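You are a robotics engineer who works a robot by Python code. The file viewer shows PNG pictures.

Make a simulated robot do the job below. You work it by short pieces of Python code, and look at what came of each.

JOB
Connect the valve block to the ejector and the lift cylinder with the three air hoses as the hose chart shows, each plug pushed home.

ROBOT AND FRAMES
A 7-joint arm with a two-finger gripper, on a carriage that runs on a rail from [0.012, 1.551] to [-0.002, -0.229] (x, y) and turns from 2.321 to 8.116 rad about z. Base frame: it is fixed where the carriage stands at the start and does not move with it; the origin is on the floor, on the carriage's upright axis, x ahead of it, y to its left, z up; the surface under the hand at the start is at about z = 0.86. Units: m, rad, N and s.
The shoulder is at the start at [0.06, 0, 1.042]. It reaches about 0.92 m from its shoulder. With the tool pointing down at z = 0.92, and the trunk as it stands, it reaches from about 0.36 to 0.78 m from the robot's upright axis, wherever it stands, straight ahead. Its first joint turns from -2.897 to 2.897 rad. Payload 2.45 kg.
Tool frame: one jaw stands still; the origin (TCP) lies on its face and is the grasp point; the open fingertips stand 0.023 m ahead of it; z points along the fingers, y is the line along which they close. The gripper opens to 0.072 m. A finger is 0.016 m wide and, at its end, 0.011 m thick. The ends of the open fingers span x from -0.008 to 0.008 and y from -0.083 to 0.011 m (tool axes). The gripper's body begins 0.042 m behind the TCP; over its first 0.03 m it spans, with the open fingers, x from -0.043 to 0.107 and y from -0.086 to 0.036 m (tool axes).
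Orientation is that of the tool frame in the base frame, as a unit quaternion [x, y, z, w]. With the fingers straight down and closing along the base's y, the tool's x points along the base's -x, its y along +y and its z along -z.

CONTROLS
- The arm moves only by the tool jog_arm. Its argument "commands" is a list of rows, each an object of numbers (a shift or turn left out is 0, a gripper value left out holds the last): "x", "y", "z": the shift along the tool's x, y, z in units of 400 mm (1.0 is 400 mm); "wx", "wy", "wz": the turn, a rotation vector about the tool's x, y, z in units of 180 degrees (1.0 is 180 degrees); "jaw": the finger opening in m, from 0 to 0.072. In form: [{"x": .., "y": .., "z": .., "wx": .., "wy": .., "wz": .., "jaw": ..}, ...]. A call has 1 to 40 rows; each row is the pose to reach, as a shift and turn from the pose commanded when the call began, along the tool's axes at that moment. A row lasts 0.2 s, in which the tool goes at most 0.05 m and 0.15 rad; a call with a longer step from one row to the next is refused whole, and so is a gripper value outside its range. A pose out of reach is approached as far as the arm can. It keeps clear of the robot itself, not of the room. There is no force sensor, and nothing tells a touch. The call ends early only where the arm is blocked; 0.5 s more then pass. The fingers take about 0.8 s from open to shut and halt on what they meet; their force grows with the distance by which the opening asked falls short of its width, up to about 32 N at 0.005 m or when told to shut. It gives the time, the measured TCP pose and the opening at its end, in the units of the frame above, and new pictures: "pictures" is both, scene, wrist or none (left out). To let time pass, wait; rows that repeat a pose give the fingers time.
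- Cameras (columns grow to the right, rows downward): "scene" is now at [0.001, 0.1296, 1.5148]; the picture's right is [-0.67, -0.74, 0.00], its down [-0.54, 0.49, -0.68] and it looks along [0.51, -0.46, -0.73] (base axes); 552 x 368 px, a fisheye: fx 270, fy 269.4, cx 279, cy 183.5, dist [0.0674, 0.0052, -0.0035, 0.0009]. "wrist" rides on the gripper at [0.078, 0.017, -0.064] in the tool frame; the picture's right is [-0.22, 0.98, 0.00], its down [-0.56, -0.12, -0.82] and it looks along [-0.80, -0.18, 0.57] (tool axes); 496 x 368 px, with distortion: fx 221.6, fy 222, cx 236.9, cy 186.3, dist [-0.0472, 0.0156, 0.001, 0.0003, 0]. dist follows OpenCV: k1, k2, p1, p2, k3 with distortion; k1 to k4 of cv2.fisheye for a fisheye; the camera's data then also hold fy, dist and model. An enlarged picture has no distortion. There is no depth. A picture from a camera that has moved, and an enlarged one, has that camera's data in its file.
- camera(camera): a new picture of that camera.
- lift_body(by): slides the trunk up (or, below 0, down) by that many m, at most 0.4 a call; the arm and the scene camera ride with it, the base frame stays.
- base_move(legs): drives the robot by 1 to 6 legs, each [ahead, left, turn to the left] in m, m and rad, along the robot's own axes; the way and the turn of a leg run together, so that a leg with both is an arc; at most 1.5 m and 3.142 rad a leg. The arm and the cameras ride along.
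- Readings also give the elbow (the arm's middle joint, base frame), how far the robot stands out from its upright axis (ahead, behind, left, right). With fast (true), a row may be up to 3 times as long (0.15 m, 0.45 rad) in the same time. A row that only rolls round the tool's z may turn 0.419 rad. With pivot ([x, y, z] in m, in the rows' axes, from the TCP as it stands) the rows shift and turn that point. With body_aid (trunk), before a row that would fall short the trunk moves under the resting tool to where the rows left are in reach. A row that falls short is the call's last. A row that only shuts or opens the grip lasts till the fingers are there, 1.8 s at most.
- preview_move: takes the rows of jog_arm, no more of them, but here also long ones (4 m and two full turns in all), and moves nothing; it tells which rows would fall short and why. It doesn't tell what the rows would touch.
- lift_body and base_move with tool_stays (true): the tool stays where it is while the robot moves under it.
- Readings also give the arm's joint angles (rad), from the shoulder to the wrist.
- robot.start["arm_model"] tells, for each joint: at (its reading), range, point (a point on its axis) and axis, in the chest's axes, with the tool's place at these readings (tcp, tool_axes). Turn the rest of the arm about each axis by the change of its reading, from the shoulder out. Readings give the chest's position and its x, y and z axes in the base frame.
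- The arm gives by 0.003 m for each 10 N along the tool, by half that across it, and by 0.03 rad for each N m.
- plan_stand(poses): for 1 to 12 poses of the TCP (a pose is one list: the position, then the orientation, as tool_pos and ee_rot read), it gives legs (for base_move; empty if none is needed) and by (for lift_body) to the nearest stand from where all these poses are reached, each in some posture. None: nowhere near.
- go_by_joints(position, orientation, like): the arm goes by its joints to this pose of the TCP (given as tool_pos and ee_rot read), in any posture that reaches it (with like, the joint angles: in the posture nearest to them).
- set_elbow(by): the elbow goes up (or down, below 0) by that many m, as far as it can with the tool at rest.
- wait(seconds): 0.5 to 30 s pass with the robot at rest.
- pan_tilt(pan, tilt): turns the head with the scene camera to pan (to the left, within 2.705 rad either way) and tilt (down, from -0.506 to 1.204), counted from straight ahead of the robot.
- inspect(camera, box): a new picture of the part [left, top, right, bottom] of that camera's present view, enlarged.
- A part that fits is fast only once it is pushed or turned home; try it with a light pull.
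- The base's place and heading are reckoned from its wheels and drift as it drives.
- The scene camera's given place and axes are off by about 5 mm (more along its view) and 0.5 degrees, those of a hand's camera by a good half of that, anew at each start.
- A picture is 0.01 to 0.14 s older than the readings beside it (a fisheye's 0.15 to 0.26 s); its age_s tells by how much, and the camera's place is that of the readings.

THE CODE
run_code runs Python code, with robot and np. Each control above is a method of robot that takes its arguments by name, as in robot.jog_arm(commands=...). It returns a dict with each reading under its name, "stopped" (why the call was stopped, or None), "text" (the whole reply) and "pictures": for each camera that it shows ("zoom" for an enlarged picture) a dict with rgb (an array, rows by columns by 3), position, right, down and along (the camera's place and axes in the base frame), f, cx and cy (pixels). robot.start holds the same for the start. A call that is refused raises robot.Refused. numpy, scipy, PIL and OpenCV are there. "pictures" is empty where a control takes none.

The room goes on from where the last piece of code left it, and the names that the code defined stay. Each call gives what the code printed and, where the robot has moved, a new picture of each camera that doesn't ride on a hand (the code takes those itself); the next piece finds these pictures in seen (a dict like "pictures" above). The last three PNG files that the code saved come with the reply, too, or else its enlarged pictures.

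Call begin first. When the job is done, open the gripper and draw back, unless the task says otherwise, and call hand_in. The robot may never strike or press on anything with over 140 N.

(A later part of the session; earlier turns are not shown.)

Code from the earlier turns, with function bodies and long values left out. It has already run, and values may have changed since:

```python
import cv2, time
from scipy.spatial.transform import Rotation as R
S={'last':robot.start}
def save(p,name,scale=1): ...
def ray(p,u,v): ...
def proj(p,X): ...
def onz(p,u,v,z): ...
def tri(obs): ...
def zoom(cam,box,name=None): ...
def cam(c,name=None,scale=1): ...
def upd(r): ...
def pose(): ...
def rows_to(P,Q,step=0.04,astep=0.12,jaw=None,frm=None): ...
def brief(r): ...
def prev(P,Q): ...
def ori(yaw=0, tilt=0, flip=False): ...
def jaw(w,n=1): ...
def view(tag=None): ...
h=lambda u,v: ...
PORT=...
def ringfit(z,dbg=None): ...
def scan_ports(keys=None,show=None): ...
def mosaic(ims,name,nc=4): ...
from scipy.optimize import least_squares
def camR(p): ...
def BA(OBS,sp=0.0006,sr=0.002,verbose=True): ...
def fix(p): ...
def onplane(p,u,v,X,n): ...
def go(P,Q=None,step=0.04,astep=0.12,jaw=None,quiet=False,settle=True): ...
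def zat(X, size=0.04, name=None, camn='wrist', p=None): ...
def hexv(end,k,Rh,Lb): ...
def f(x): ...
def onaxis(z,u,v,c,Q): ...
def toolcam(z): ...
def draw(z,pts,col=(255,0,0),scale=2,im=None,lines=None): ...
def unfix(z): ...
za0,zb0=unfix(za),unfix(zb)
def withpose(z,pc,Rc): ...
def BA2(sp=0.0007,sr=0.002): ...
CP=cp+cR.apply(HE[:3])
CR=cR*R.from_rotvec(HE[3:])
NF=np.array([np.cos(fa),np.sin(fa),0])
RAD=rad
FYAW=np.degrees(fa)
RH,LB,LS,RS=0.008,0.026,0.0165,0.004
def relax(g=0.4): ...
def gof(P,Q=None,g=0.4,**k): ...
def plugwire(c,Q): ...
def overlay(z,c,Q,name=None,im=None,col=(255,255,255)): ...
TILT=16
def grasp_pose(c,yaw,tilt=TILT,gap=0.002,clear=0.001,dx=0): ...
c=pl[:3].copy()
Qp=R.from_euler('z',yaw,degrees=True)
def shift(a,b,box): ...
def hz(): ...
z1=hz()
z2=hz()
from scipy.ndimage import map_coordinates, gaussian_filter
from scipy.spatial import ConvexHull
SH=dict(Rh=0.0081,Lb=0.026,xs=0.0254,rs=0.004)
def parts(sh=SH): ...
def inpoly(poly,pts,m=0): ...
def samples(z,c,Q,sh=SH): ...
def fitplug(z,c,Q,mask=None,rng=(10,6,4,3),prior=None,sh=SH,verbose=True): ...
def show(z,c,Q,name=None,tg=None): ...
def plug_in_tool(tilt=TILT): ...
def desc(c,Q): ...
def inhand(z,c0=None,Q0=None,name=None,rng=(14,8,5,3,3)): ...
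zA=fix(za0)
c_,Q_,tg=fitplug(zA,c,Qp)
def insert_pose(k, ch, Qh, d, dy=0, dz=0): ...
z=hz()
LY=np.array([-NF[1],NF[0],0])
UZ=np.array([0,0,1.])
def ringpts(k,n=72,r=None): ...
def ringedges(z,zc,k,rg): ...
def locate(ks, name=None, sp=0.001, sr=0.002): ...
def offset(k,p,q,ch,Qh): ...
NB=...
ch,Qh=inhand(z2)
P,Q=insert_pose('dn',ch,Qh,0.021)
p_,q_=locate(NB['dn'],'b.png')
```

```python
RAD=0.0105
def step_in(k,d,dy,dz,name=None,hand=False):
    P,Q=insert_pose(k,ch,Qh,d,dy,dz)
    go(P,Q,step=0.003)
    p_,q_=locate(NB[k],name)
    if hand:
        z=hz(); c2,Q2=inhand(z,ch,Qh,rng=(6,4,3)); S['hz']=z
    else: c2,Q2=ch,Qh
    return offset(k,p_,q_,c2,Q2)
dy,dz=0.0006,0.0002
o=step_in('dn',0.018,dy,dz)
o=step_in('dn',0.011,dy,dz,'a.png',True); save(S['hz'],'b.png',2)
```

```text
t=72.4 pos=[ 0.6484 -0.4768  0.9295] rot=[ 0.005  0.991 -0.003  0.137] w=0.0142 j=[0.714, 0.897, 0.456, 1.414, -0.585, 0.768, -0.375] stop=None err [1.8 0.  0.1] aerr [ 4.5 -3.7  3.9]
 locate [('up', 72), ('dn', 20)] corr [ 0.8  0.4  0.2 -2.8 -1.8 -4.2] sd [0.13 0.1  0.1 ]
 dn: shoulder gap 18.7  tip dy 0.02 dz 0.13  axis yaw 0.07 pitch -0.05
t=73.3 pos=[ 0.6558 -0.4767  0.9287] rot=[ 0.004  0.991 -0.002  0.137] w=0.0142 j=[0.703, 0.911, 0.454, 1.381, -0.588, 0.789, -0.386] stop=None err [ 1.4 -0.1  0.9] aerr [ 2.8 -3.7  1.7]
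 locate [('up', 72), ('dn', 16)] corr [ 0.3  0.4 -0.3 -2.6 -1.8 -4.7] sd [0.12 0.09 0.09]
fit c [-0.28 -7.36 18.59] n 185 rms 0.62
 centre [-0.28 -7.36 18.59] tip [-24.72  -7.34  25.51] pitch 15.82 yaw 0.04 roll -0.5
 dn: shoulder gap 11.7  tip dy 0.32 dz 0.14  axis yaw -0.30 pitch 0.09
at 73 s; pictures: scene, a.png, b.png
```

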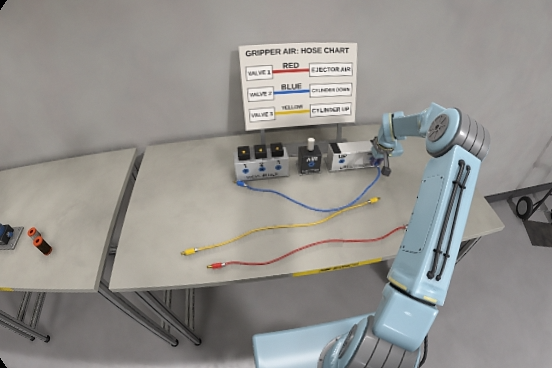

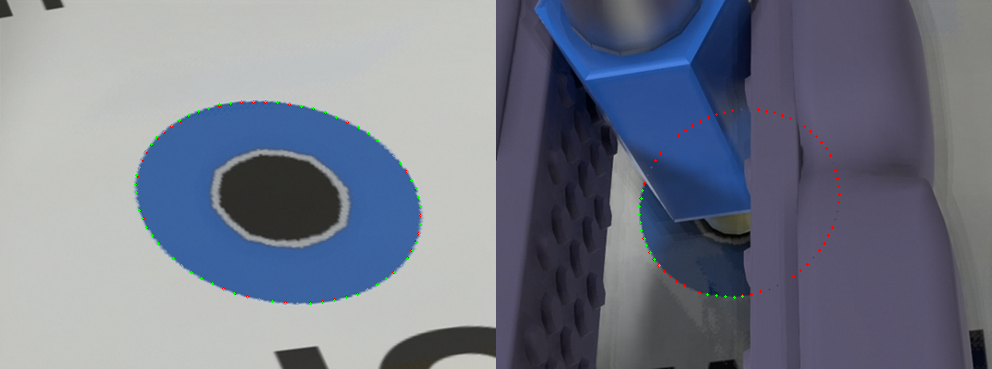

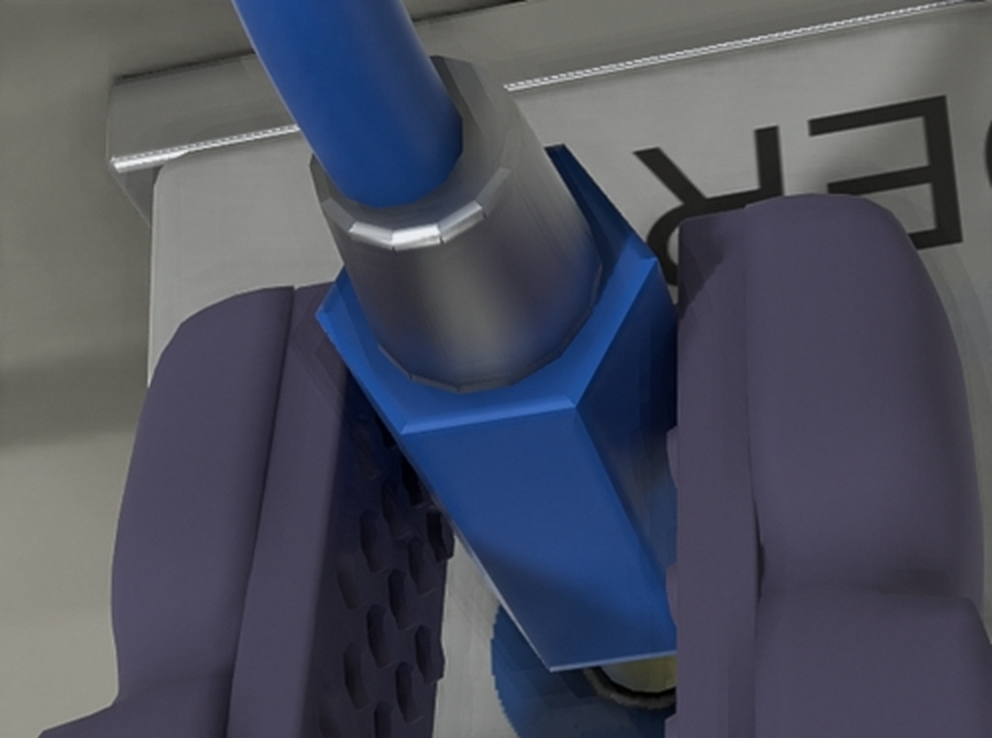

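```python
ims=[]
for d in [0.006,0.002,-0.001]:
    o=step_in('dn',d,dy,dz,'a.png',True); ims.append(S['hz']['rgb'])
mosaic(ims,'b.png',3)
```

```text
t=74.1 pos=[ 0.6617 -0.477   0.9289] rot=[ 0.004  0.991 -0.001  0.136] w=0.0142 j=[0.696, 0.918, 0.452, 1.361, -0.59, 0.805, -0.389] stop=None err [0.5 0.1 0.7] aerr [ 0.9 -5.7  1.4]
 locate [('up', 72), ('dn', 17)] corr [-0.8  0.4 -0.  -3.2 -2.  -4.7] sd [0.12 0.08 0.08]
fit c [-0.17 -7.35 18.45] n 184 rms 0.65
 centre [-0.17 -7.35 18.45] tip [-24.61  -7.37  25.37] pitch 15.8 yaw -0.06 roll -0.7
 dn: shoulder gap 7.9  tip dy 0.24 dz 0.26  axis yaw -0.42 pitch -0.08
t=74.9 pos=[ 0.6638 -0.4777  0.9293] rot=[ 0.004  0.991 -0.001  0.135] w=0.0142 j=[0.691, 0.923, 0.45, 1.349, -0.59, 0.812, -0.393] stop=None err [2.4 0.8 0.3] aerr [ 0.8 -7.6  1.4]
 locate [('up', 72), ('dn', 23)] corr [-1.   0.3 -0.  -3.5 -2.3 -4.8] sd [0.12 0.08 0.08]
fit c [ 0.11 -7.28 18.19] n 184 rms 0.66
 centre [ 0.11 -7.28 18.19] tip [-24.31  -7.28  25.18] pitch 15.97 yaw 0.01 roll -1.3
 dn: shoulder gap 6.4  tip dy 0.33 dz 0.35  axis yaw -0.38 pitch -0.28
t=75.7 pos=[ 0.6648 -0.4757  0.9291] rot=[ 0.006  0.991 -0.001  0.134] w=0.0142 j=[0.686, 0.929, 0.449, 1.337, -0.592, 0.826, -0.396] stop=None err [ 4.4 -1.2  0.5] aerr [ 0.3 -9.6  5.3]
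 locate [('up', 63), ('dn', 23)] corr [ 0.  -0.8  0.6 -2.  -2.6 -4.2] sd [0.11 0.08 0.08]
fit c [-0.08 -7.33 18.38] n 184 rms 0.63
 centre [-0.08 -7.33 18.38] tip [-24.52  -7.28  25.32] pitch 15.87 yaw 0.1 roll -1.0
 dn: shoulder gap 4.6  tip dy 0.24 dz 0.32  axis yaw -0.37 pitch -0.34
at 76 s; pictures: scene, a.png, b.png
```

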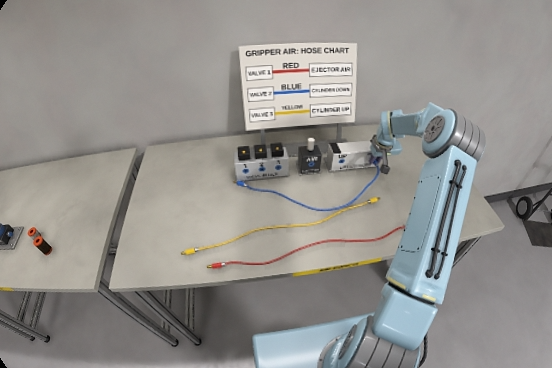

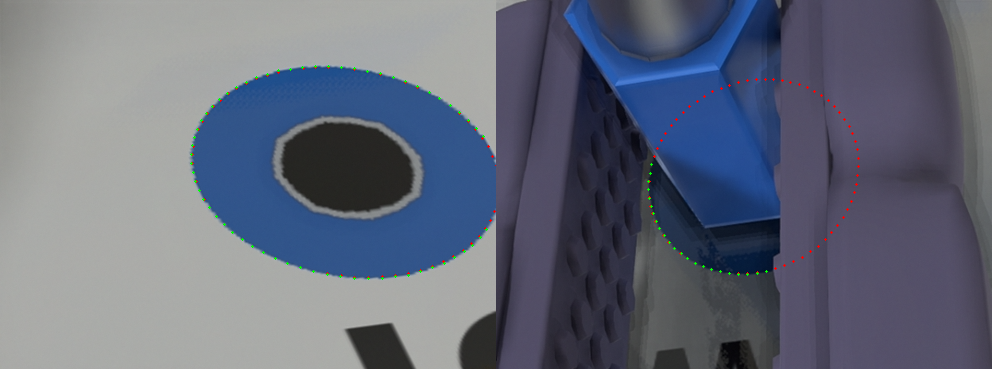

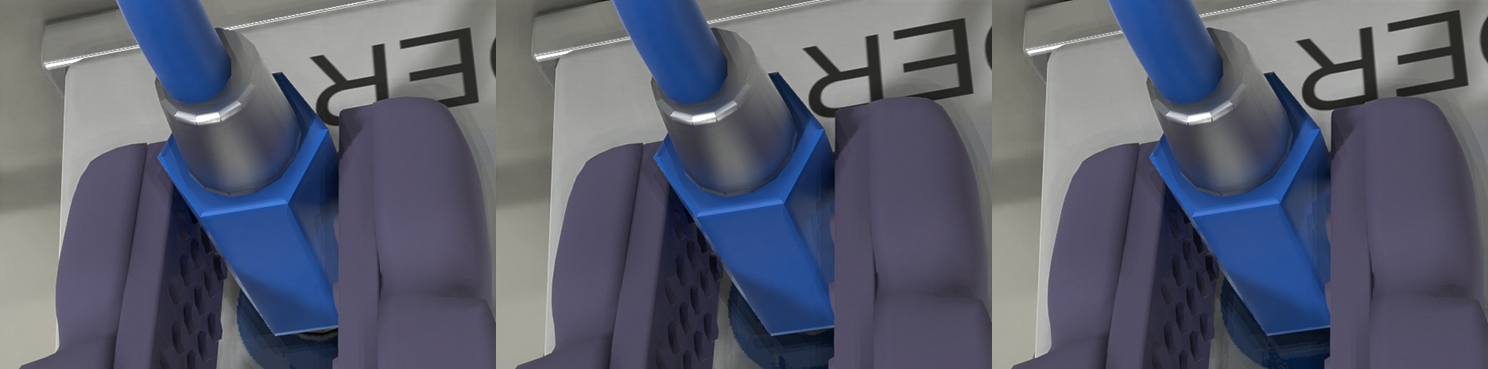

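```python
ims=[]
for d in [-0.003,-0.005]:
    o=step_in('dn',d,dy,dz,'a.png',True); ims.append(S['hz']['rgb'])
mosaic(ims,'b.png',2)
```

```text
t=76.2 pos=[ 0.6655 -0.4763  0.9304] rot=[0.005 0.991 0.    0.135] w=0.0142 j=[0.684, 0.934, 0.449, 1.326, -0.593, 0.829, -0.398] stop=None err [ 5.7 -0.6 -0.8] aerr [-1.4 -7.6  3.1]
 locate [('up', 56), ('dn', 11)] corr [ 0.2  0.2 -0.5 -2.4 -2.4 -2.5] sd [0.15 0.09 0.08]
fit c [-0.09 -7.33 18.4 ] n 177 rms 0.6
 centre [-0.09 -7.33 18.4 ] tip [-24.52  -7.28  25.35] pitch 15.89 yaw 0.12 roll -1.0
 dn: shoulder gap 1.9  tip dy 0.21 dz 0.24  axis yaw -0.22 pitch -0.22
t=76.6 pos=[ 0.6683 -0.4764  0.9298] rot=[ 0.006  0.991 -0.001  0.134] w=0.0142 j=[0.681, 0.937, 0.449, 1.316, -0.593, 0.84, -0.403] stop=None err [ 4.9 -0.5 -0.2] aerr [ 0.3 -9.6  5.3]
 locate [('up', 53), ('dn', 7)] corr [ 0.2  0.  -0.3 -1.9 -2.6 -2. ] sd [0.21 0.12 0.09]
fit c [-0.21 -7.36 18.55] n 178 rms 0.61
 centre [-0.21 -7.36 18.55] tip [-24.65  -7.3   25.49] pitch 15.85 yaw 0.14 roll -0.7
 dn: shoulder gap 0.1  tip dy 0.23 dz 0.11  axis yaw -0.21 pitch -0.39
at 77 s; pictures: scene, a.png, b.png
```

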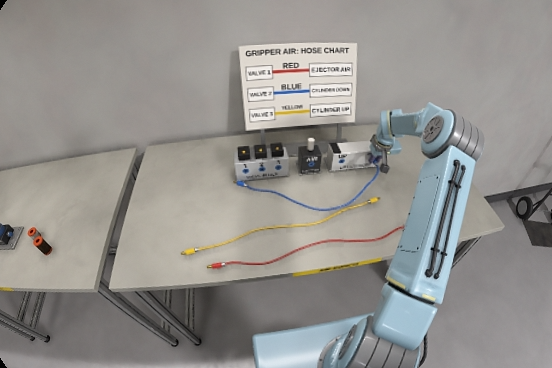

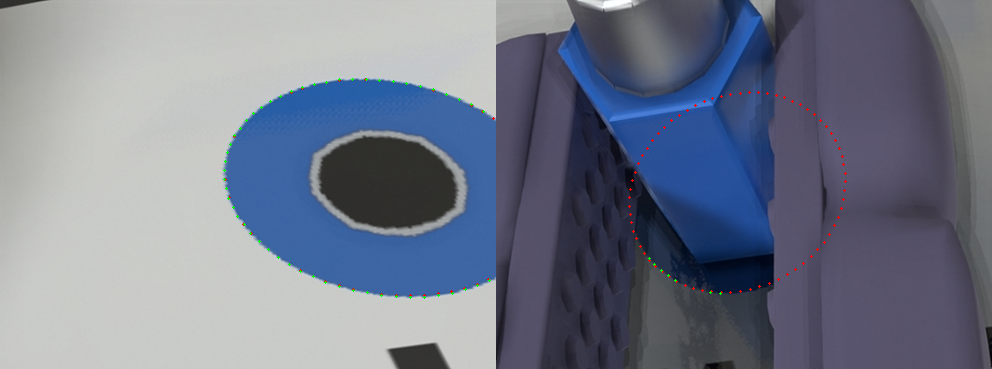

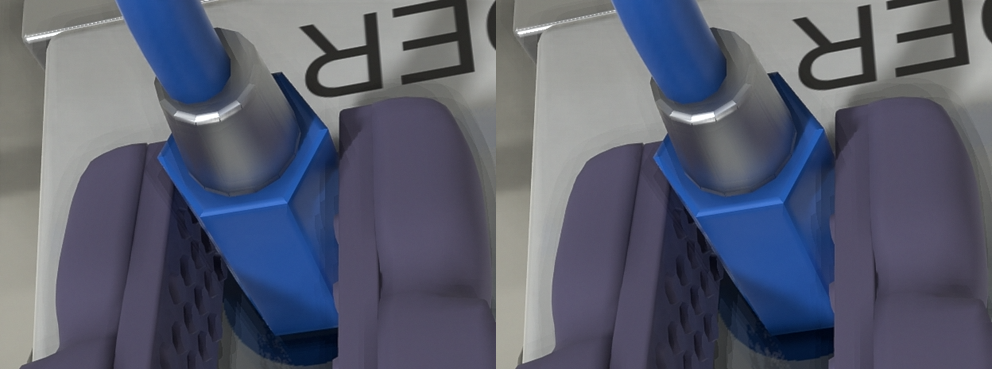

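```python
ims=[]
for d in [-0.007,-0.001,0.0025,-0.002,-0.0005]:
    o=step_in('dn',d,dy,dz,'a.png',True); ims.append(S['hz']['rgb'])
mosaic(ims,'b.png',3)
```

```text
t=77.1 pos=[ 0.6684 -0.4763  0.9299] rot=[ 0.006  0.991 -0.002  0.133] w=0.0142 j=[0.677, 0.939, 0.445, 1.314, -0.595, 0.843, -0.401] stop=None err [ 6.8 -0.7 -0.3] aerr [  2.3 -11.6   5.6]
 locate [('up', 52), ('dn', 6)] corr [-0.1 -0.1  0.3 -2.4 -2.4 -1.5] sd [0.24 0.13 0.09]
fit c [-0.17 -7.36 18.52] n 178 rms 0.6
 centre [-0.17 -7.36 18.52] tip [-24.6   -7.25  25.46] pitch 15.85 yaw 0.24 roll -0.8
 dn: shoulder gap -0.1  tip dy 0.34 dz 0.16  axis yaw -0.17 pitch -0.48
t=77.8 pos=[ 0.6683 -0.4764  0.9297] rot=[0.005 0.991 0.    0.135] w=0.0142 j=[0.682, 0.934, 0.447, 1.326, -0.592, 0.826, -0.398] stop=None err [ 0.9 -0.5 -0.1] aerr [-1.4 -7.6  3.1]
 locate [('up', 53), ('dn', 8)] corr [ 0.3 -0.1 -0.2 -3.2 -2.7 -1.6] sd [0.21 0.12 0.08]
fit c [-0.12 -7.36 18.46] n 179 rms 0.58
 centre [-0.12 -7.36 18.46] tip [-24.56  -7.24  25.38] pitch 15.83 yaw 0.26 roll -0.9
 dn: shoulder gap 0.2  tip dy 0.26 dz 0.15  axis yaw -0.00 pitch -0.08
t=78.5 pos=[ 0.6681 -0.4764  0.9294] rot=[ 0.003  0.99  -0.003  0.14 ] w=0.0142 j=[0.688, 0.93, 0.45, 1.337, -0.588, 0.808, -0.396] stop=None err [-2.4 -0.5  0.2] aerr [ 5.1  2.5 -0. ]
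 locate [('up', 53), ('dn', 8)] corr [ 0.4  0.1 -0.5 -1.3 -2.2 -2.2] sd [0.25 0.14 0.09]
fit c [-0.13 -7.35 18.46] n 179 rms 0.59
 centre [-0.13 -7.35 18.46] tip [-24.57  -7.23  25.38] pitch 15.82 yaw 0.29 roll -0.9
 dn: shoulder gap 0.0  tip dy 0.42 dz 0.26  axis yaw 0.22 pitch 0.42
t=79.2 pos=[ 0.6682 -0.4764  0.9296] rot=[ 0.004  0.99  -0.001  0.138] w=0.0142 j=[0.682, 0.932, 0.447, 1.328, -0.59, 0.82, -0.396] stop=None err [ 2.  -0.5 -0. ] aerr [ 0.9 -1.4  1.4]
 locate [('up', 53), ('dn', 9)] corr [ 0.5 -0.  -0.  -2.4 -2.7 -2.1] sd [0.19 0.11 0.08]
fit c [-0.13 -7.35 18.46] n 180 rms 0.59
 centre [-0.13 -7.35 18.46] tip [-24.57  -7.23  25.38] pitch 15.81 yaw 0.28 roll -0.8
 dn: shoulder gap 0.2  tip dy 0.26 dz 0.20  axis yaw 0.02 pitch 0.12
t=79.7 pos=[ 0.6682 -0.4764  0.9296] rot=[ 0.004  0.99  -0.001  0.138] w=0.0142 j=[0.682, 0.932, 0.447, 1.33, -0.59, 0.819, -0.396] stop=None err [ 0.5 -0.5 -0. ] aerr [ 0.9 -1.4  1.4]
 locate [('up', 53), ('dn', 7)] corr [ 0.5 -0.  -0.  -2.4 -2.7 -2. ] sd [0.21 0.12 0.09]
fit c [-0.14 -7.36 18.47] n 179 rms 0.6
 centre [-0.14 -7.36 18.47] tip [-24.58  -7.24  25.39] pitch 15.8 yaw 0.27 roll -0.9
 dn: shoulder gap 0.2  tip dy 0.25 dz 0.19  axis yaw 0.02 pitch 0.15
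at 80 s; pictures: scene, a.png, b.png
```

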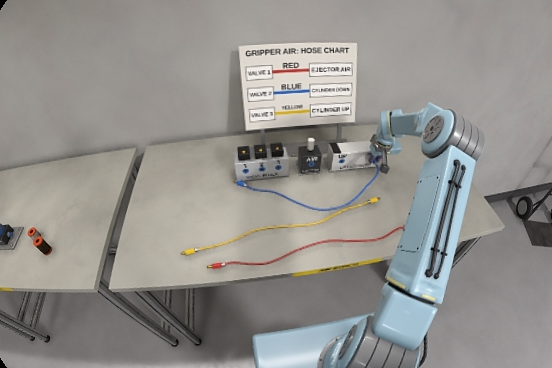

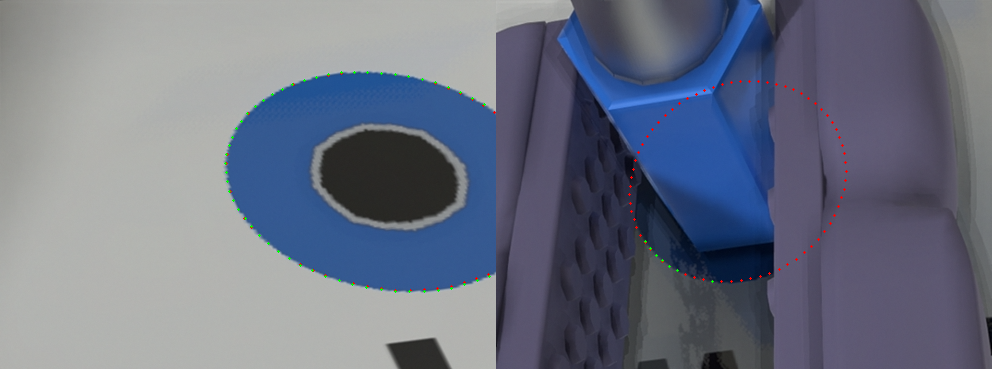

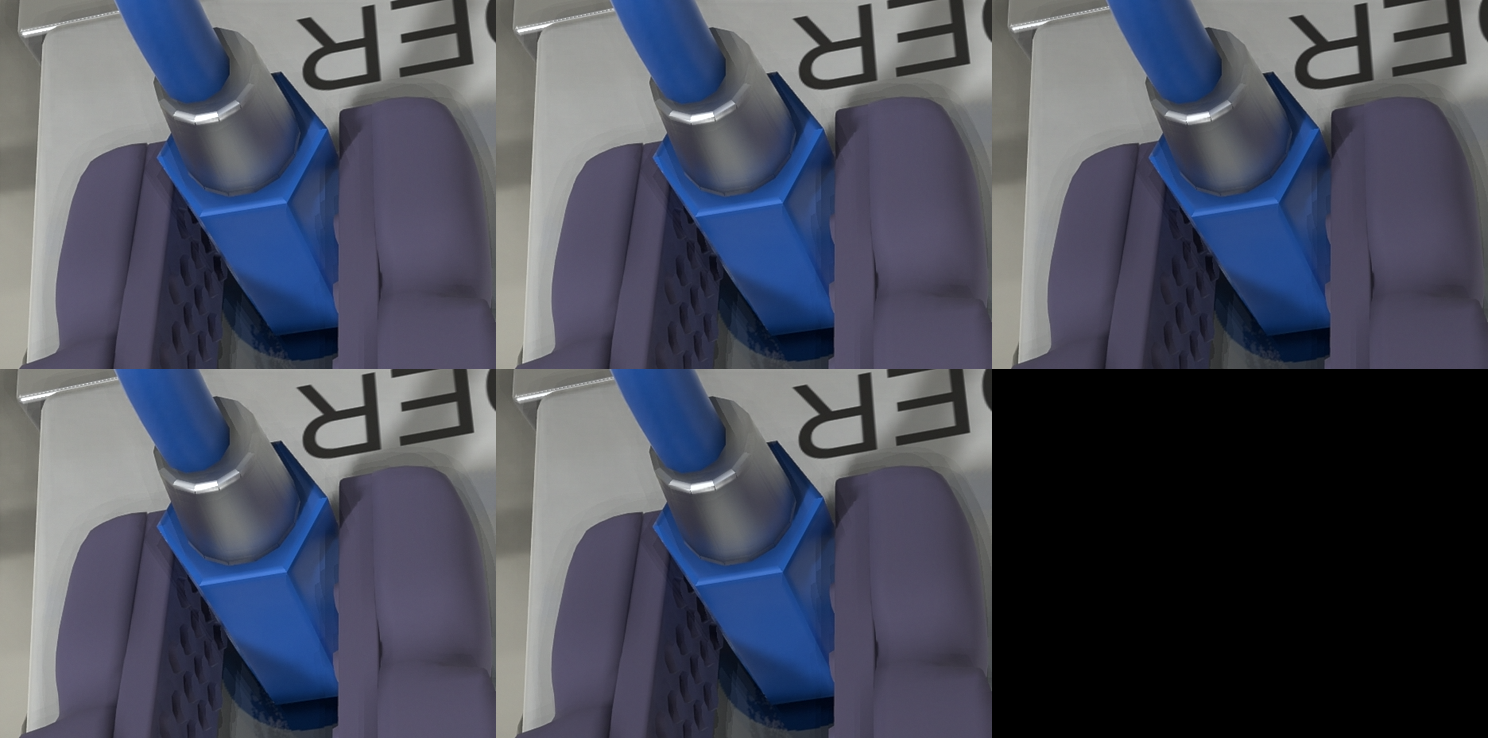

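```python
def release(w=0.028):
    jaw(w,2)
    P,Q=S['C']; P=P+Q.apply([0,0.004,0]); go(P,Q,quiet=True)
    P=P+Q.apply([0,0,-0.02]); go(P,Q,step=0.01,quiet=True)
    P=P+Q.apply([0,0,-0.03])+[-0.02,0,0]; gof(P,Q,step=0.02)
release()
jaw(0.072)
gof([0.635,-0.43,0.985],ori(-20,0))
zat(PORT['dn']-NF*0.012,0.04,'a.png')
gof([0.58,-0.12,0.99],ori(0,-10))
wv=fix(cam('wrist','b.png',2))
r=robot.pan_tilt(pan=-0.3,tilt=0.8)
```

```text
t=80.5 pos=[ 0.6677 -0.4773  0.9296] rot=[ 0.004  0.99  -0.001  0.138] w=0.0284 j=[0.682, 0.932, 0.449, 1.332, -0.588, 0.819, -0.396] stop=None
t=83.2 pos=[ 0.6325 -0.4717  0.9782] rot=[ 0.004  0.99  -0.002  0.139] w=0.0284 j=[0.759, 0.799, 0.506, 1.463, -0.595, 0.834, -0.389] stop=None err [ 2.5 -1.1 -0.6] aerr [2.9 0.5 1.7]
t=83.9 pos=[ 0.6331 -0.4722  0.9785] rot=[ 0.004  0.99  -0.002  0.139] w=0.072 j=[0.757, 0.801, 0.506, 1.459, -0.595, 0.836, -0.391] stop=None
t=86.0 pos=[ 0.6347 -0.431   0.985 ] rot=[ 0.172  0.985 -0.002  0.   ] w=0.072 j=[0.548, 0.824, 0.339, 1.299, -0.634, 1.255, -0.176] stop=None err [0.3 1.  0. ] aerr [ 3.9 -0.7 -3.3]
t=88.3 pos=[ 0.5809 -0.1197  0.9918] rot=[-0.001  0.996  0.    -0.085] w=0.072 j=[0.136, 0.71, 0.475, 1.562, -0.658, 1.314, 0.042] stop=None err [-0.9 -0.3 -1.8] aerr [-0.2  4.3 -2. ]
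at 89 s; pictures: scene, a.png, b.png
```

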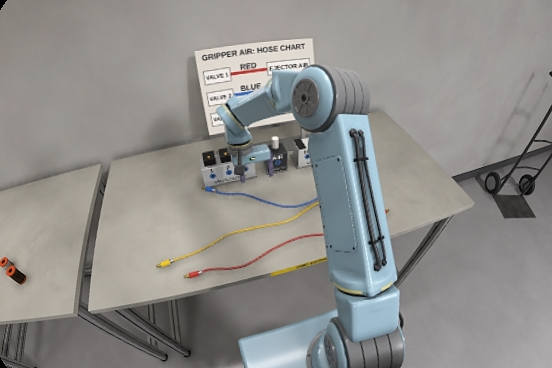

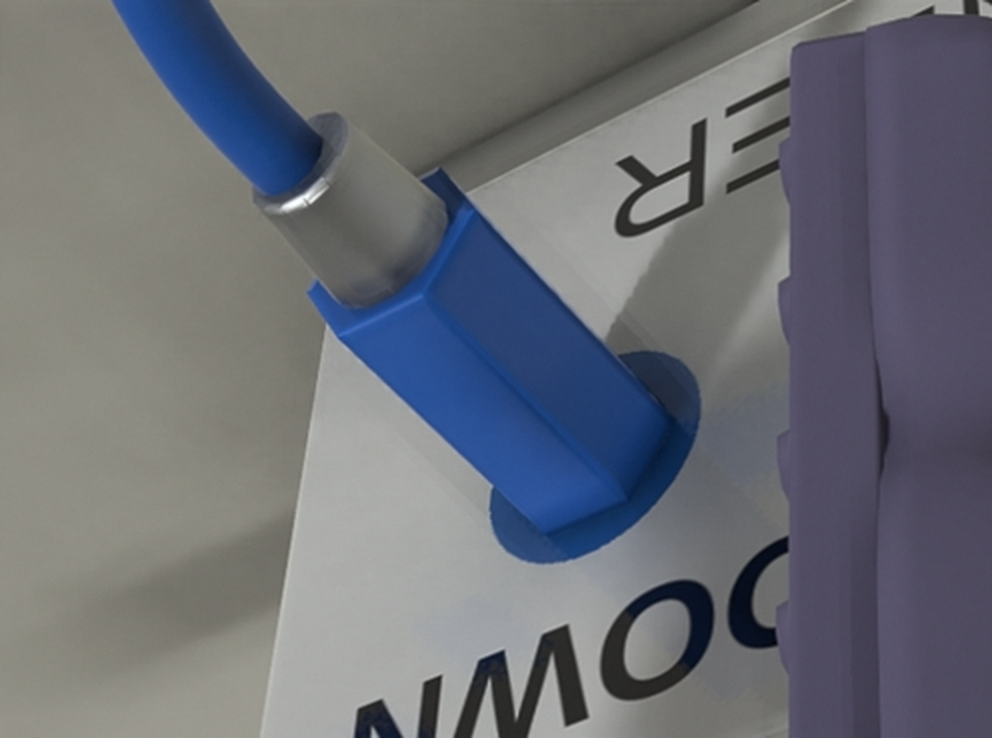

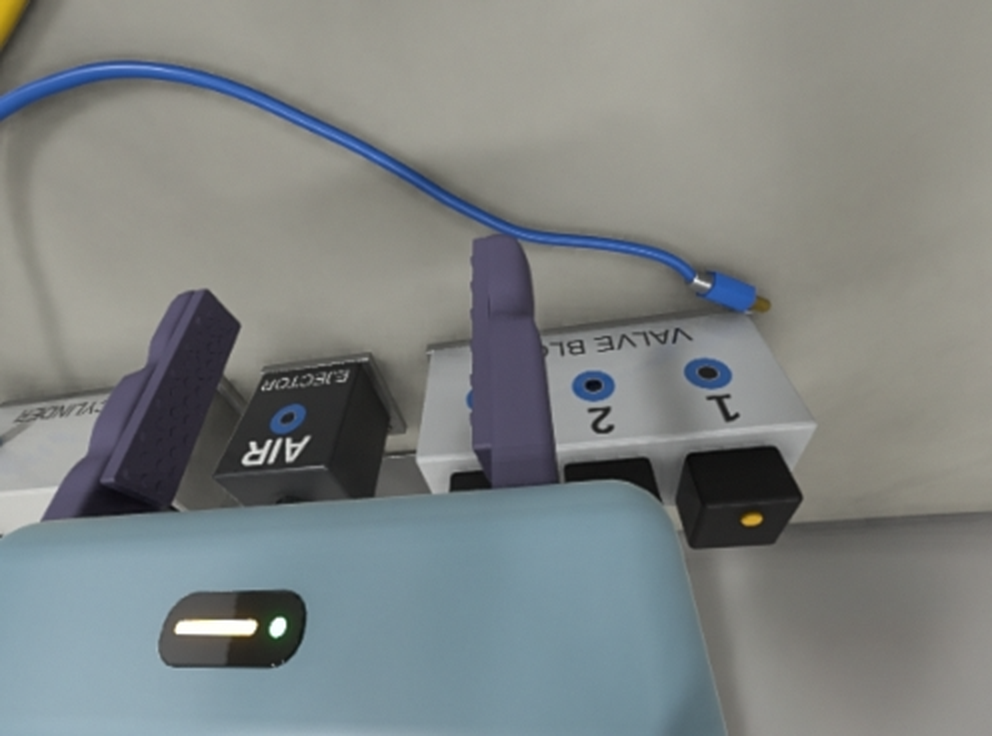

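```python
ZB=0.8585
for uv in [(130,70),(250,97),(330,133),(400,170),(440,196),(480,218),(530,236),(600,243),(660,256),(694,279),(770,306)]:
    print(uv,onz(wv,*h(*uv),ZB+0.003))
gof([0.57,-0.15,0.96],ori(30,0))
wv2=fix(cam('wrist','a.png',2))
```

```text
(130, 70) [ 0.5232 -0.2567  0.8615]
(250, 97) [ 0.5426 -0.2131  0.8615]
(330, 133) [ 0.5628 -0.1859  0.8615]
(400, 170) [ 0.5841 -0.1609  0.8615]
(440, 196) [ 0.5994 -0.1461  0.8615]
(480, 218) [ 0.6138 -0.1297  0.8615]
(530, 236) [ 0.6277 -0.107   0.8615]
(600, 243) [ 0.6379 -0.0729  0.8615]
(660, 256) [ 0.6507 -0.0428  0.8615]
(694, 279) [ 0.6681 -0.0239  0.8615]
(770, 306) [0.6938 0.0204 0.8615]
t=91.0 pos=[ 0.5688 -0.1513  0.9602] rot=[-0.26   0.966  0.002 -0.001] w=0.072 j=[0.271, 0.682, 0.564, 1.772, -0.728, 0.969, -0.267] stop=None err [ 1.2  1.3 -0.2] aerr [-3.3 -3.  -2.2]
at 91 s; pictures: scene, a.png
```

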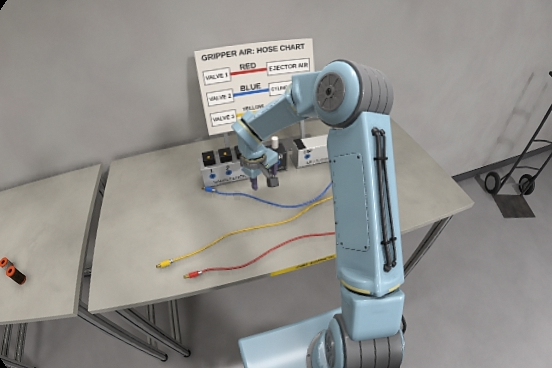

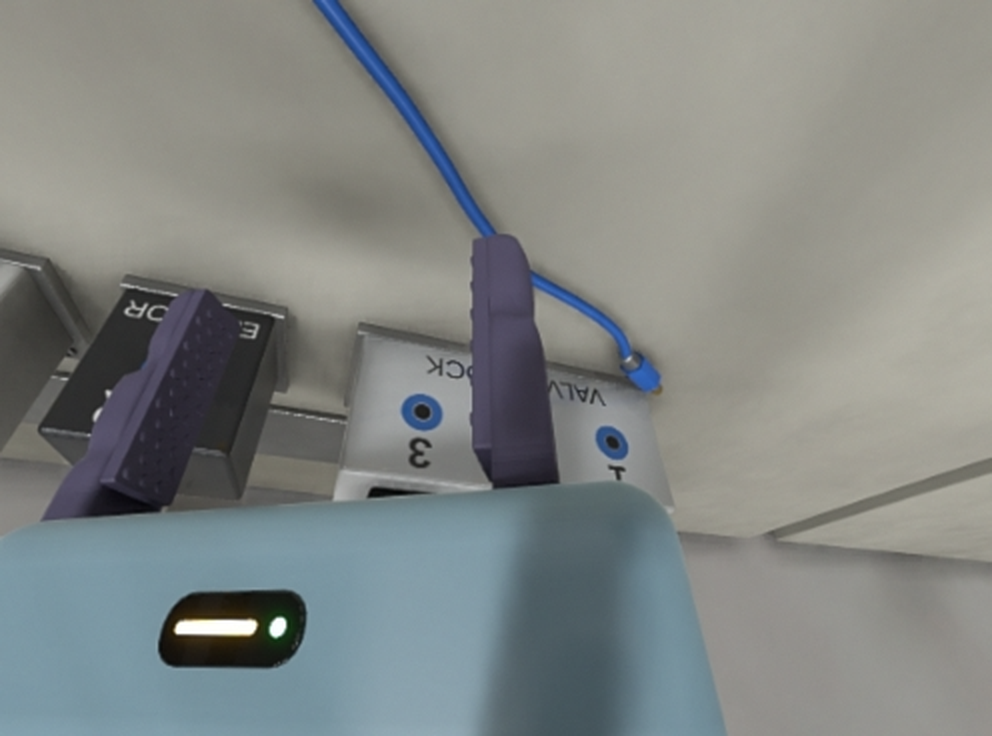

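```python
for uv in [(322,0),(380,75),(430,143),(480,222)]:
    print(uv,onz(wv2,*h(*uv),ZB+0.003))
Hc=np.array([0.5835,-0.1615,ZB+0.003]);Qg=ori(48,8)
Pg=Hc-Qg.apply([0,-0.007,0.023-0.0008])
jaw(0.022)
gof(Pg+[0,0,0.04],Qg); gof(Pg+[0,0,0.01],Qg,step=0.015)
z=hz(); save(draw(z,[Hc]),'a.png'); cam('wrist','b.png',2);
```

```text
(322, 0) [ 0.5484 -0.2057  0.8615]
(380, 75) [ 0.5635 -0.1863  0.8615]
(430, 143) [ 0.5809 -0.165   0.8615]
(480, 222) [ 0.6082 -0.1362  0.8615]
t=92.0 pos=[ 0.569  -0.1512  0.9601] rot=[-0.259  0.966  0.002 -0.001] w=0.0225 j=[0.271, 0.682, 0.564, 1.77, -0.728, 0.969, -0.267] stop=None
t=93.1 pos=[ 0.5759 -0.1599  0.9243] rot=[-0.406  0.911  0.029  0.064] w=0.0225 j=[0.38, 0.75, 0.641, 1.845, -0.763, 0.724, -0.464] stop=None err [ 0.3  0.8 -0.8] aerr [-1.4  0.  -0.8]
t=94.1 pos=[ 0.576  -0.1578  0.892 ] rot=[-0.406  0.911  0.03   0.064] w=0.0225 j=[0.346, 0.799, 0.592, 1.855, -0.784, 0.649, -0.408] stop=None err [ 0.2 -1.3  1.5] aerr [-3.2 -0.8 -0.9]
at 94 s; pictures: scene, a.png, b.png
```

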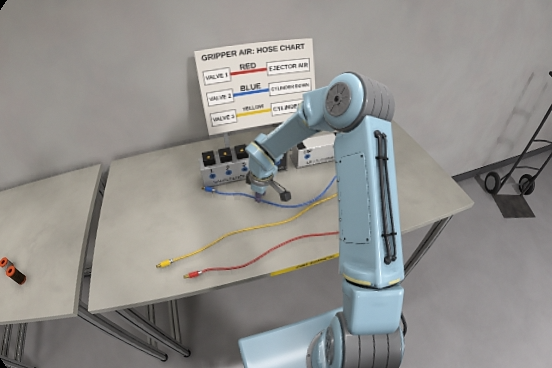

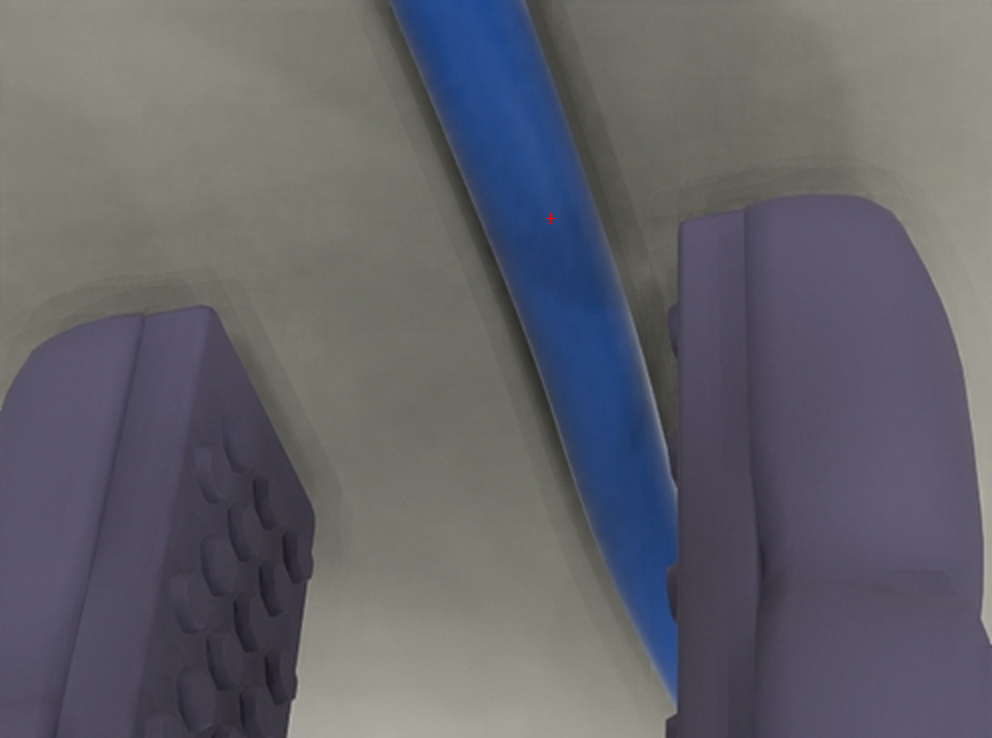

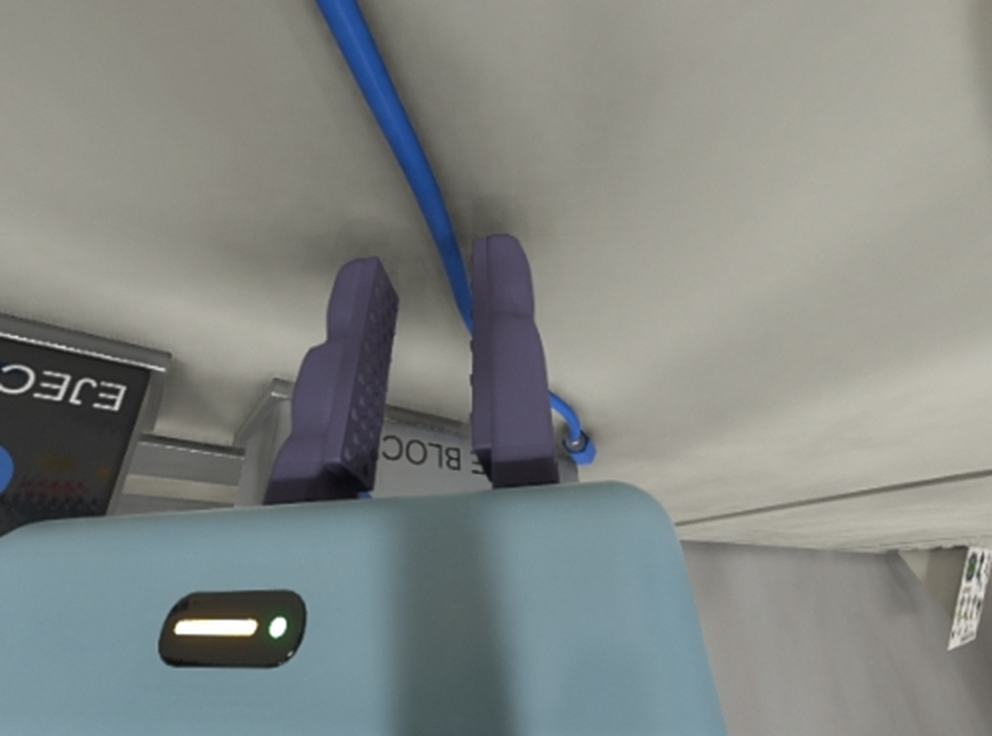

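```python
go(Pg+Qg.apply([0,-0.002,0])+[0,0,0.0002],Qg,step=0.005)
jaw(0.009); jaw(0.001,2)
z=hz(); save(z,'a.png',2)
Pc=S['C'][0]
go(Pc+[0,0,0.012],Qg,step=0.006)
z=hz(); save(z,'b.png',2)
if S['last']['gripper_width']>0.002:
    go([0.535,-0.16,0.90],ori(88,8),step=0.01,astep=0.05)
    cam('wrist','c.png',2)
```

```text
t=94.8 pos=[ 0.5786 -0.1602  0.8839] rot=[-0.406  0.911  0.03   0.064] w=0.0225 j=[0.339, 0.815, 0.578, 1.852, -0.791, 0.632, -0.4] stop=None err [-0.9 -0.3 -0.2] aerr [-3.2 -0.8 -0.9]
t=95.4 pos=[ 0.5785 -0.1603  0.8839] rot=[-0.406  0.911  0.029  0.064] w=0.0088 j=[0.339, 0.813, 0.578, 1.854, -0.791, 0.63, -0.398] stop=None
t=100.8 pos=[ 0.5785 -0.1603  0.8839] rot=[-0.406  0.911  0.029  0.064] w=0.0048 j=[0.339, 0.813, 0.578, 1.854, -0.791, 0.63, -0.398] stop=None
t=101.7 pos=[ 0.5774 -0.1608  0.8961] rot=[-0.405  0.912  0.028  0.064] w=0.0048 j=[0.349, 0.796, 0.593, 1.852, -0.78, 0.654, -0.419] stop=None err [ 0.3  0.3 -0.4] aerr [0.4 0.7 2. ]
t=104.9 pos=[ 0.5356 -0.1618  0.9011] rot=[-0.691  0.72   0.048  0.051] w=0.0048 j=[0.506, 0.822, 0.796, 1.95, -0.915, 0.759, -1.033] stop=None err [-0.6  1.8 -1.1] aerr [-0.4  1.4  6.3]
at 105 s; pictures: scene, a.png, b.png, c.png
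```

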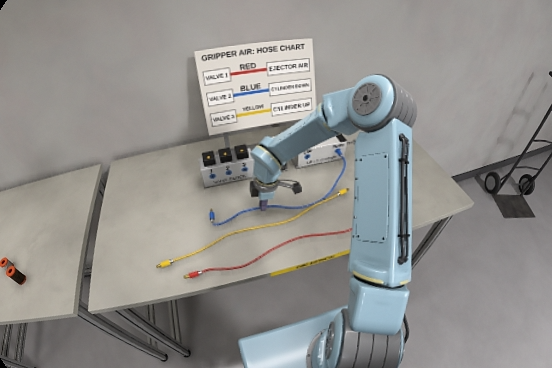

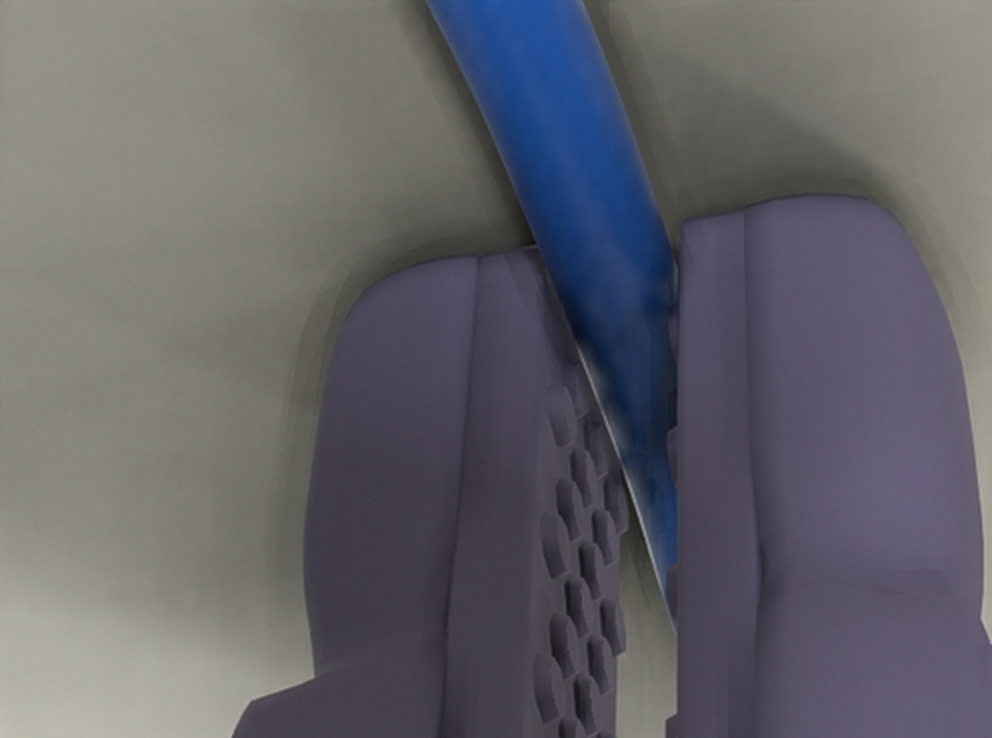

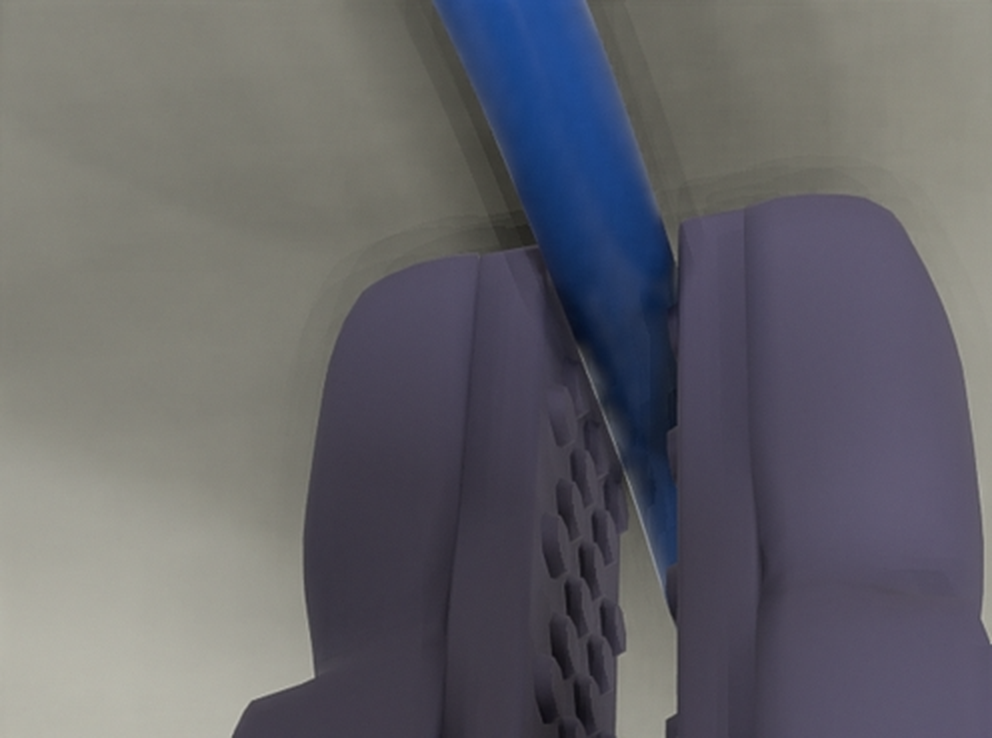

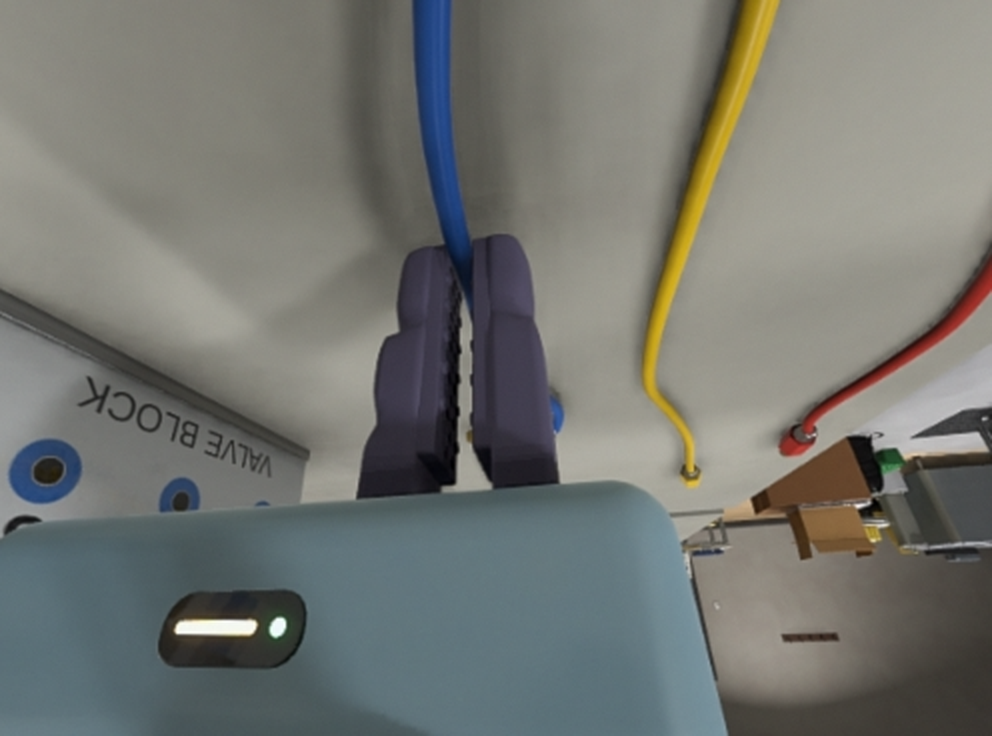

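```python
Qg=S['C'][1]
go([0.535,-0.16,0.8855],Qg,step=0.006)
jaw(0.022,2)
P=S['C'][0]+Qg.apply([0,0.004,0]); go(P,Qg,quiet=True)
gof(P+[0,0,0.06],Qg,step=0.02)
jaw(0.04)
sc=cam('scene'); zs=zoom('scene',[180,150,280,250],'a.png')
print(onz(sc,212,215,0.866))
gof([0.545,-0.05,0.96],ori(50,0))
wv=fix(cam('wrist','b.png',2))
```

```text
t=106.0 pos=[ 0.5361 -0.1608  0.8854] rot=[-0.691  0.72   0.048  0.051] w=0.0048 j=[0.489, 0.845, 0.766, 1.953, -0.93, 0.724, -1.005] stop=None err [-1.1  0.8  0.1] aerr [-0.4  1.4  6.3]
t=106.8 pos=[ 0.5362 -0.1608  0.8853] rot=[-0.694  0.717  0.048  0.051] w=0.022 j=[0.49, 0.846, 0.77, 1.953, -0.932, 0.726, -1.016] stop=None
t=108.7 pos=[ 0.5305 -0.1602  0.9456] rot=[-0.694  0.717  0.048  0.051] w=0.022 j=[0.564, 0.749, 0.881, 1.939, -0.866, 0.867, -1.119] stop=None err [ 0.5  0.3 -0.1] aerr [-0.4  2.  -2.2]
t=109.2 pos=[ 0.5305 -0.1602  0.9456] rot=[-0.694  0.717  0.048  0.051] w=0.0403 j=[0.564, 0.749, 0.881, 1.939, -0.866, 0.867, -1.119] stop=None
[ 0.5519 -0.0012  0.866 ]
t=111.1 pos=[ 0.5445 -0.0493  0.9587] rot=[-0.421  0.907  0.001  0.   ] w=0.0403 j=[0.115, 0.7, 0.635, 1.782, -0.799, 0.981, -0.354] stop=None err [ 0.5 -0.7  1.3] aerr [-1.8 -0.8  3.5]
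at 111 s; pictures: scene, a.png, b.png
```

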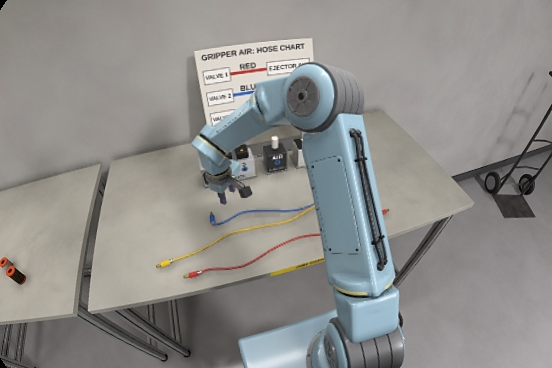

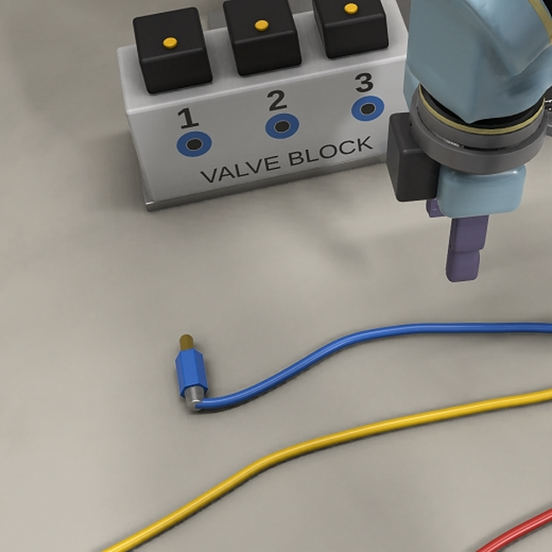

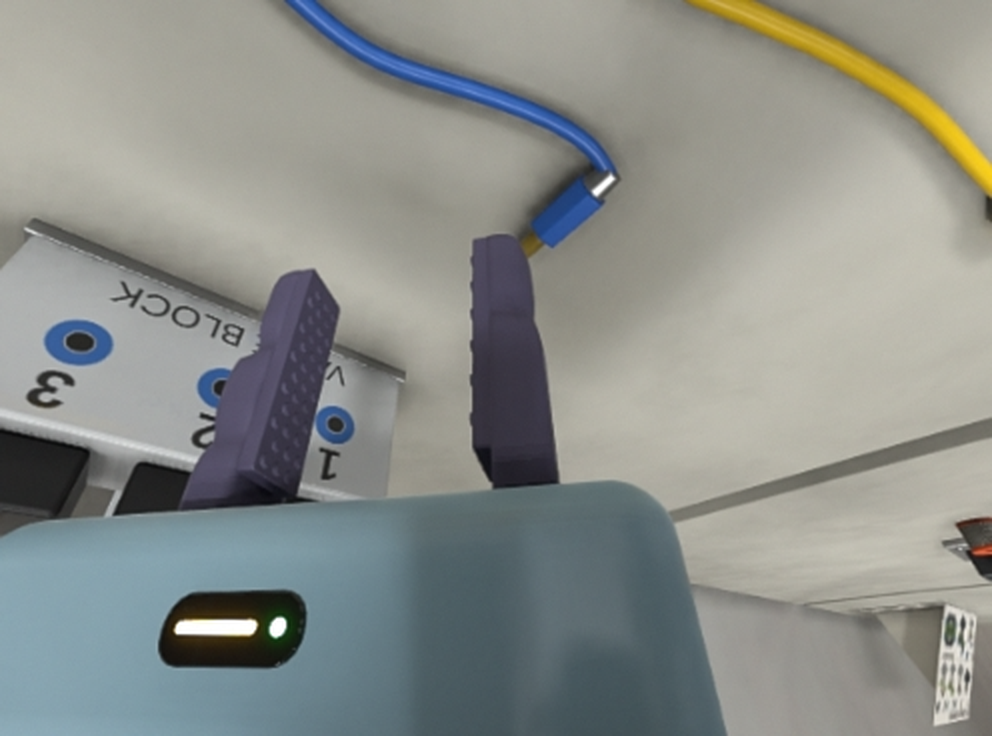

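```python
ZP=0.866
def guess(p,uvback,uvfront,scale=2):
    a=onz(p,*(np.array(uvback)+.5)/scale-.5,ZP+0.002);b=onz(p,*(np.array(uvfront)+.5)/scale-.5,ZP+0.002)
    return a,b
def fingermask(z):
    zt=toolcam(z); w=S['last']['gripper_width']
    def hull(y0,y1):
        X=np.array([[x,y,zz] for x in(-.009,.009) for y in (y0,y1) for zz in (0.0235,-0.03)]); uv=proj(zt,X); return uv[ConvexHull(uv).vertices]
    A=hull(-0.0003,0.016);B=hull(-w-0.016,-w+0.0003)
    return lambda uv:~(inpoly(A,uv,-2)|inpoly(B,uv,-2))
def see_plug(c,Q,name=None,rng=(24,14,8,5,3,3),size=0.035):
    z=zat(c,size)
    pri=lambda c,Q: np.r_[(c[2]-ZP)/0.0007,Q.apply([1,0,0])[2]/0.01,Q.apply([0,1,0])[2]/0.02]
    c,Q,tg=fitplug(z,c,Q,mask=fingermask(z),prior=pri,rng=rng)
    print(' ypr',np.round(Q.as_euler('ZYX',degrees=True),1))
    if name: show(z,c,Q,name,tg)
    return c,Q
a,b=guess(wv,(589,193),(541,234)); c=(a+b)/2; c[2]=ZP; yaw=np.degrees(np.arctan2(*(b-a)[[1,0]])); print(c,yaw,np.linalg.norm(b-a))
c,Qp=see_plug(c,R.from_euler('z',yaw,degrees=True),'a.png')
def hover(c,Qp,hs=(0.045,0.014),name='b.png'):
    for hh in hs:
        yaw=Qp.as_euler('ZYX',degrees=True)[0]
        P,Q=grasp_pose(np.r_[c[:2],ZP],yaw)
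        gof(P+[0,0,hh],Q,step=0.03)
        c,Qp=see_plug(c,Qp,name,size=0.03)
    return c,Qp
jaw(0.03)
c,Qp=hover(c,Qp)
```

```text
[ 0.5487 -0.0029  0.866 ] -2.385213379227232 0.0251944183918117
fit c [548.27  -0.98 865.71] n 215 rms 0.46
 ypr [-1.4 -1.  -0.3]
t=111.6 pos=[ 0.5446 -0.0495  0.9587] rot=[-0.421  0.907  0.001  0.   ] w=0.0305 j=[0.115, 0.7, 0.635, 1.78, -0.799, 0.983, -0.354] stop=None
t=113.7 pos=[0.5437 0.0067 0.9298] rot=[ 0.015  0.99  -0.002  0.138] w=0.0305 j=[-0.298, 0.641, 0.23, 1.895, -0.784, 0.522, 0.93] stop=None err [-0.4  2.4 -0.5] aerr [-0.2 -2.2  5.2]
fit c [547.17  -0.35 866.69] n 301 rms 0.62
 ypr [-0.7 -0.1  0.6]
t=114.6 pos=[0.5427 0.0102 0.8976] rot=[ 0.007  0.99  -0.002  0.138] w=0.0305 j=[-0.342, 0.696, 0.176, 1.909, -0.806, 0.435, 0.998] stop=None err [-0.7 -0.5  0.7] aerr [ 2.  -2.3  1.9]
fit c [549.19  -0.75 866.46] n 218 rms 0.54
 ypr [-0.8 -0.2 -0.2]
at 115 s; pictures: scene, a.png, b.png
```

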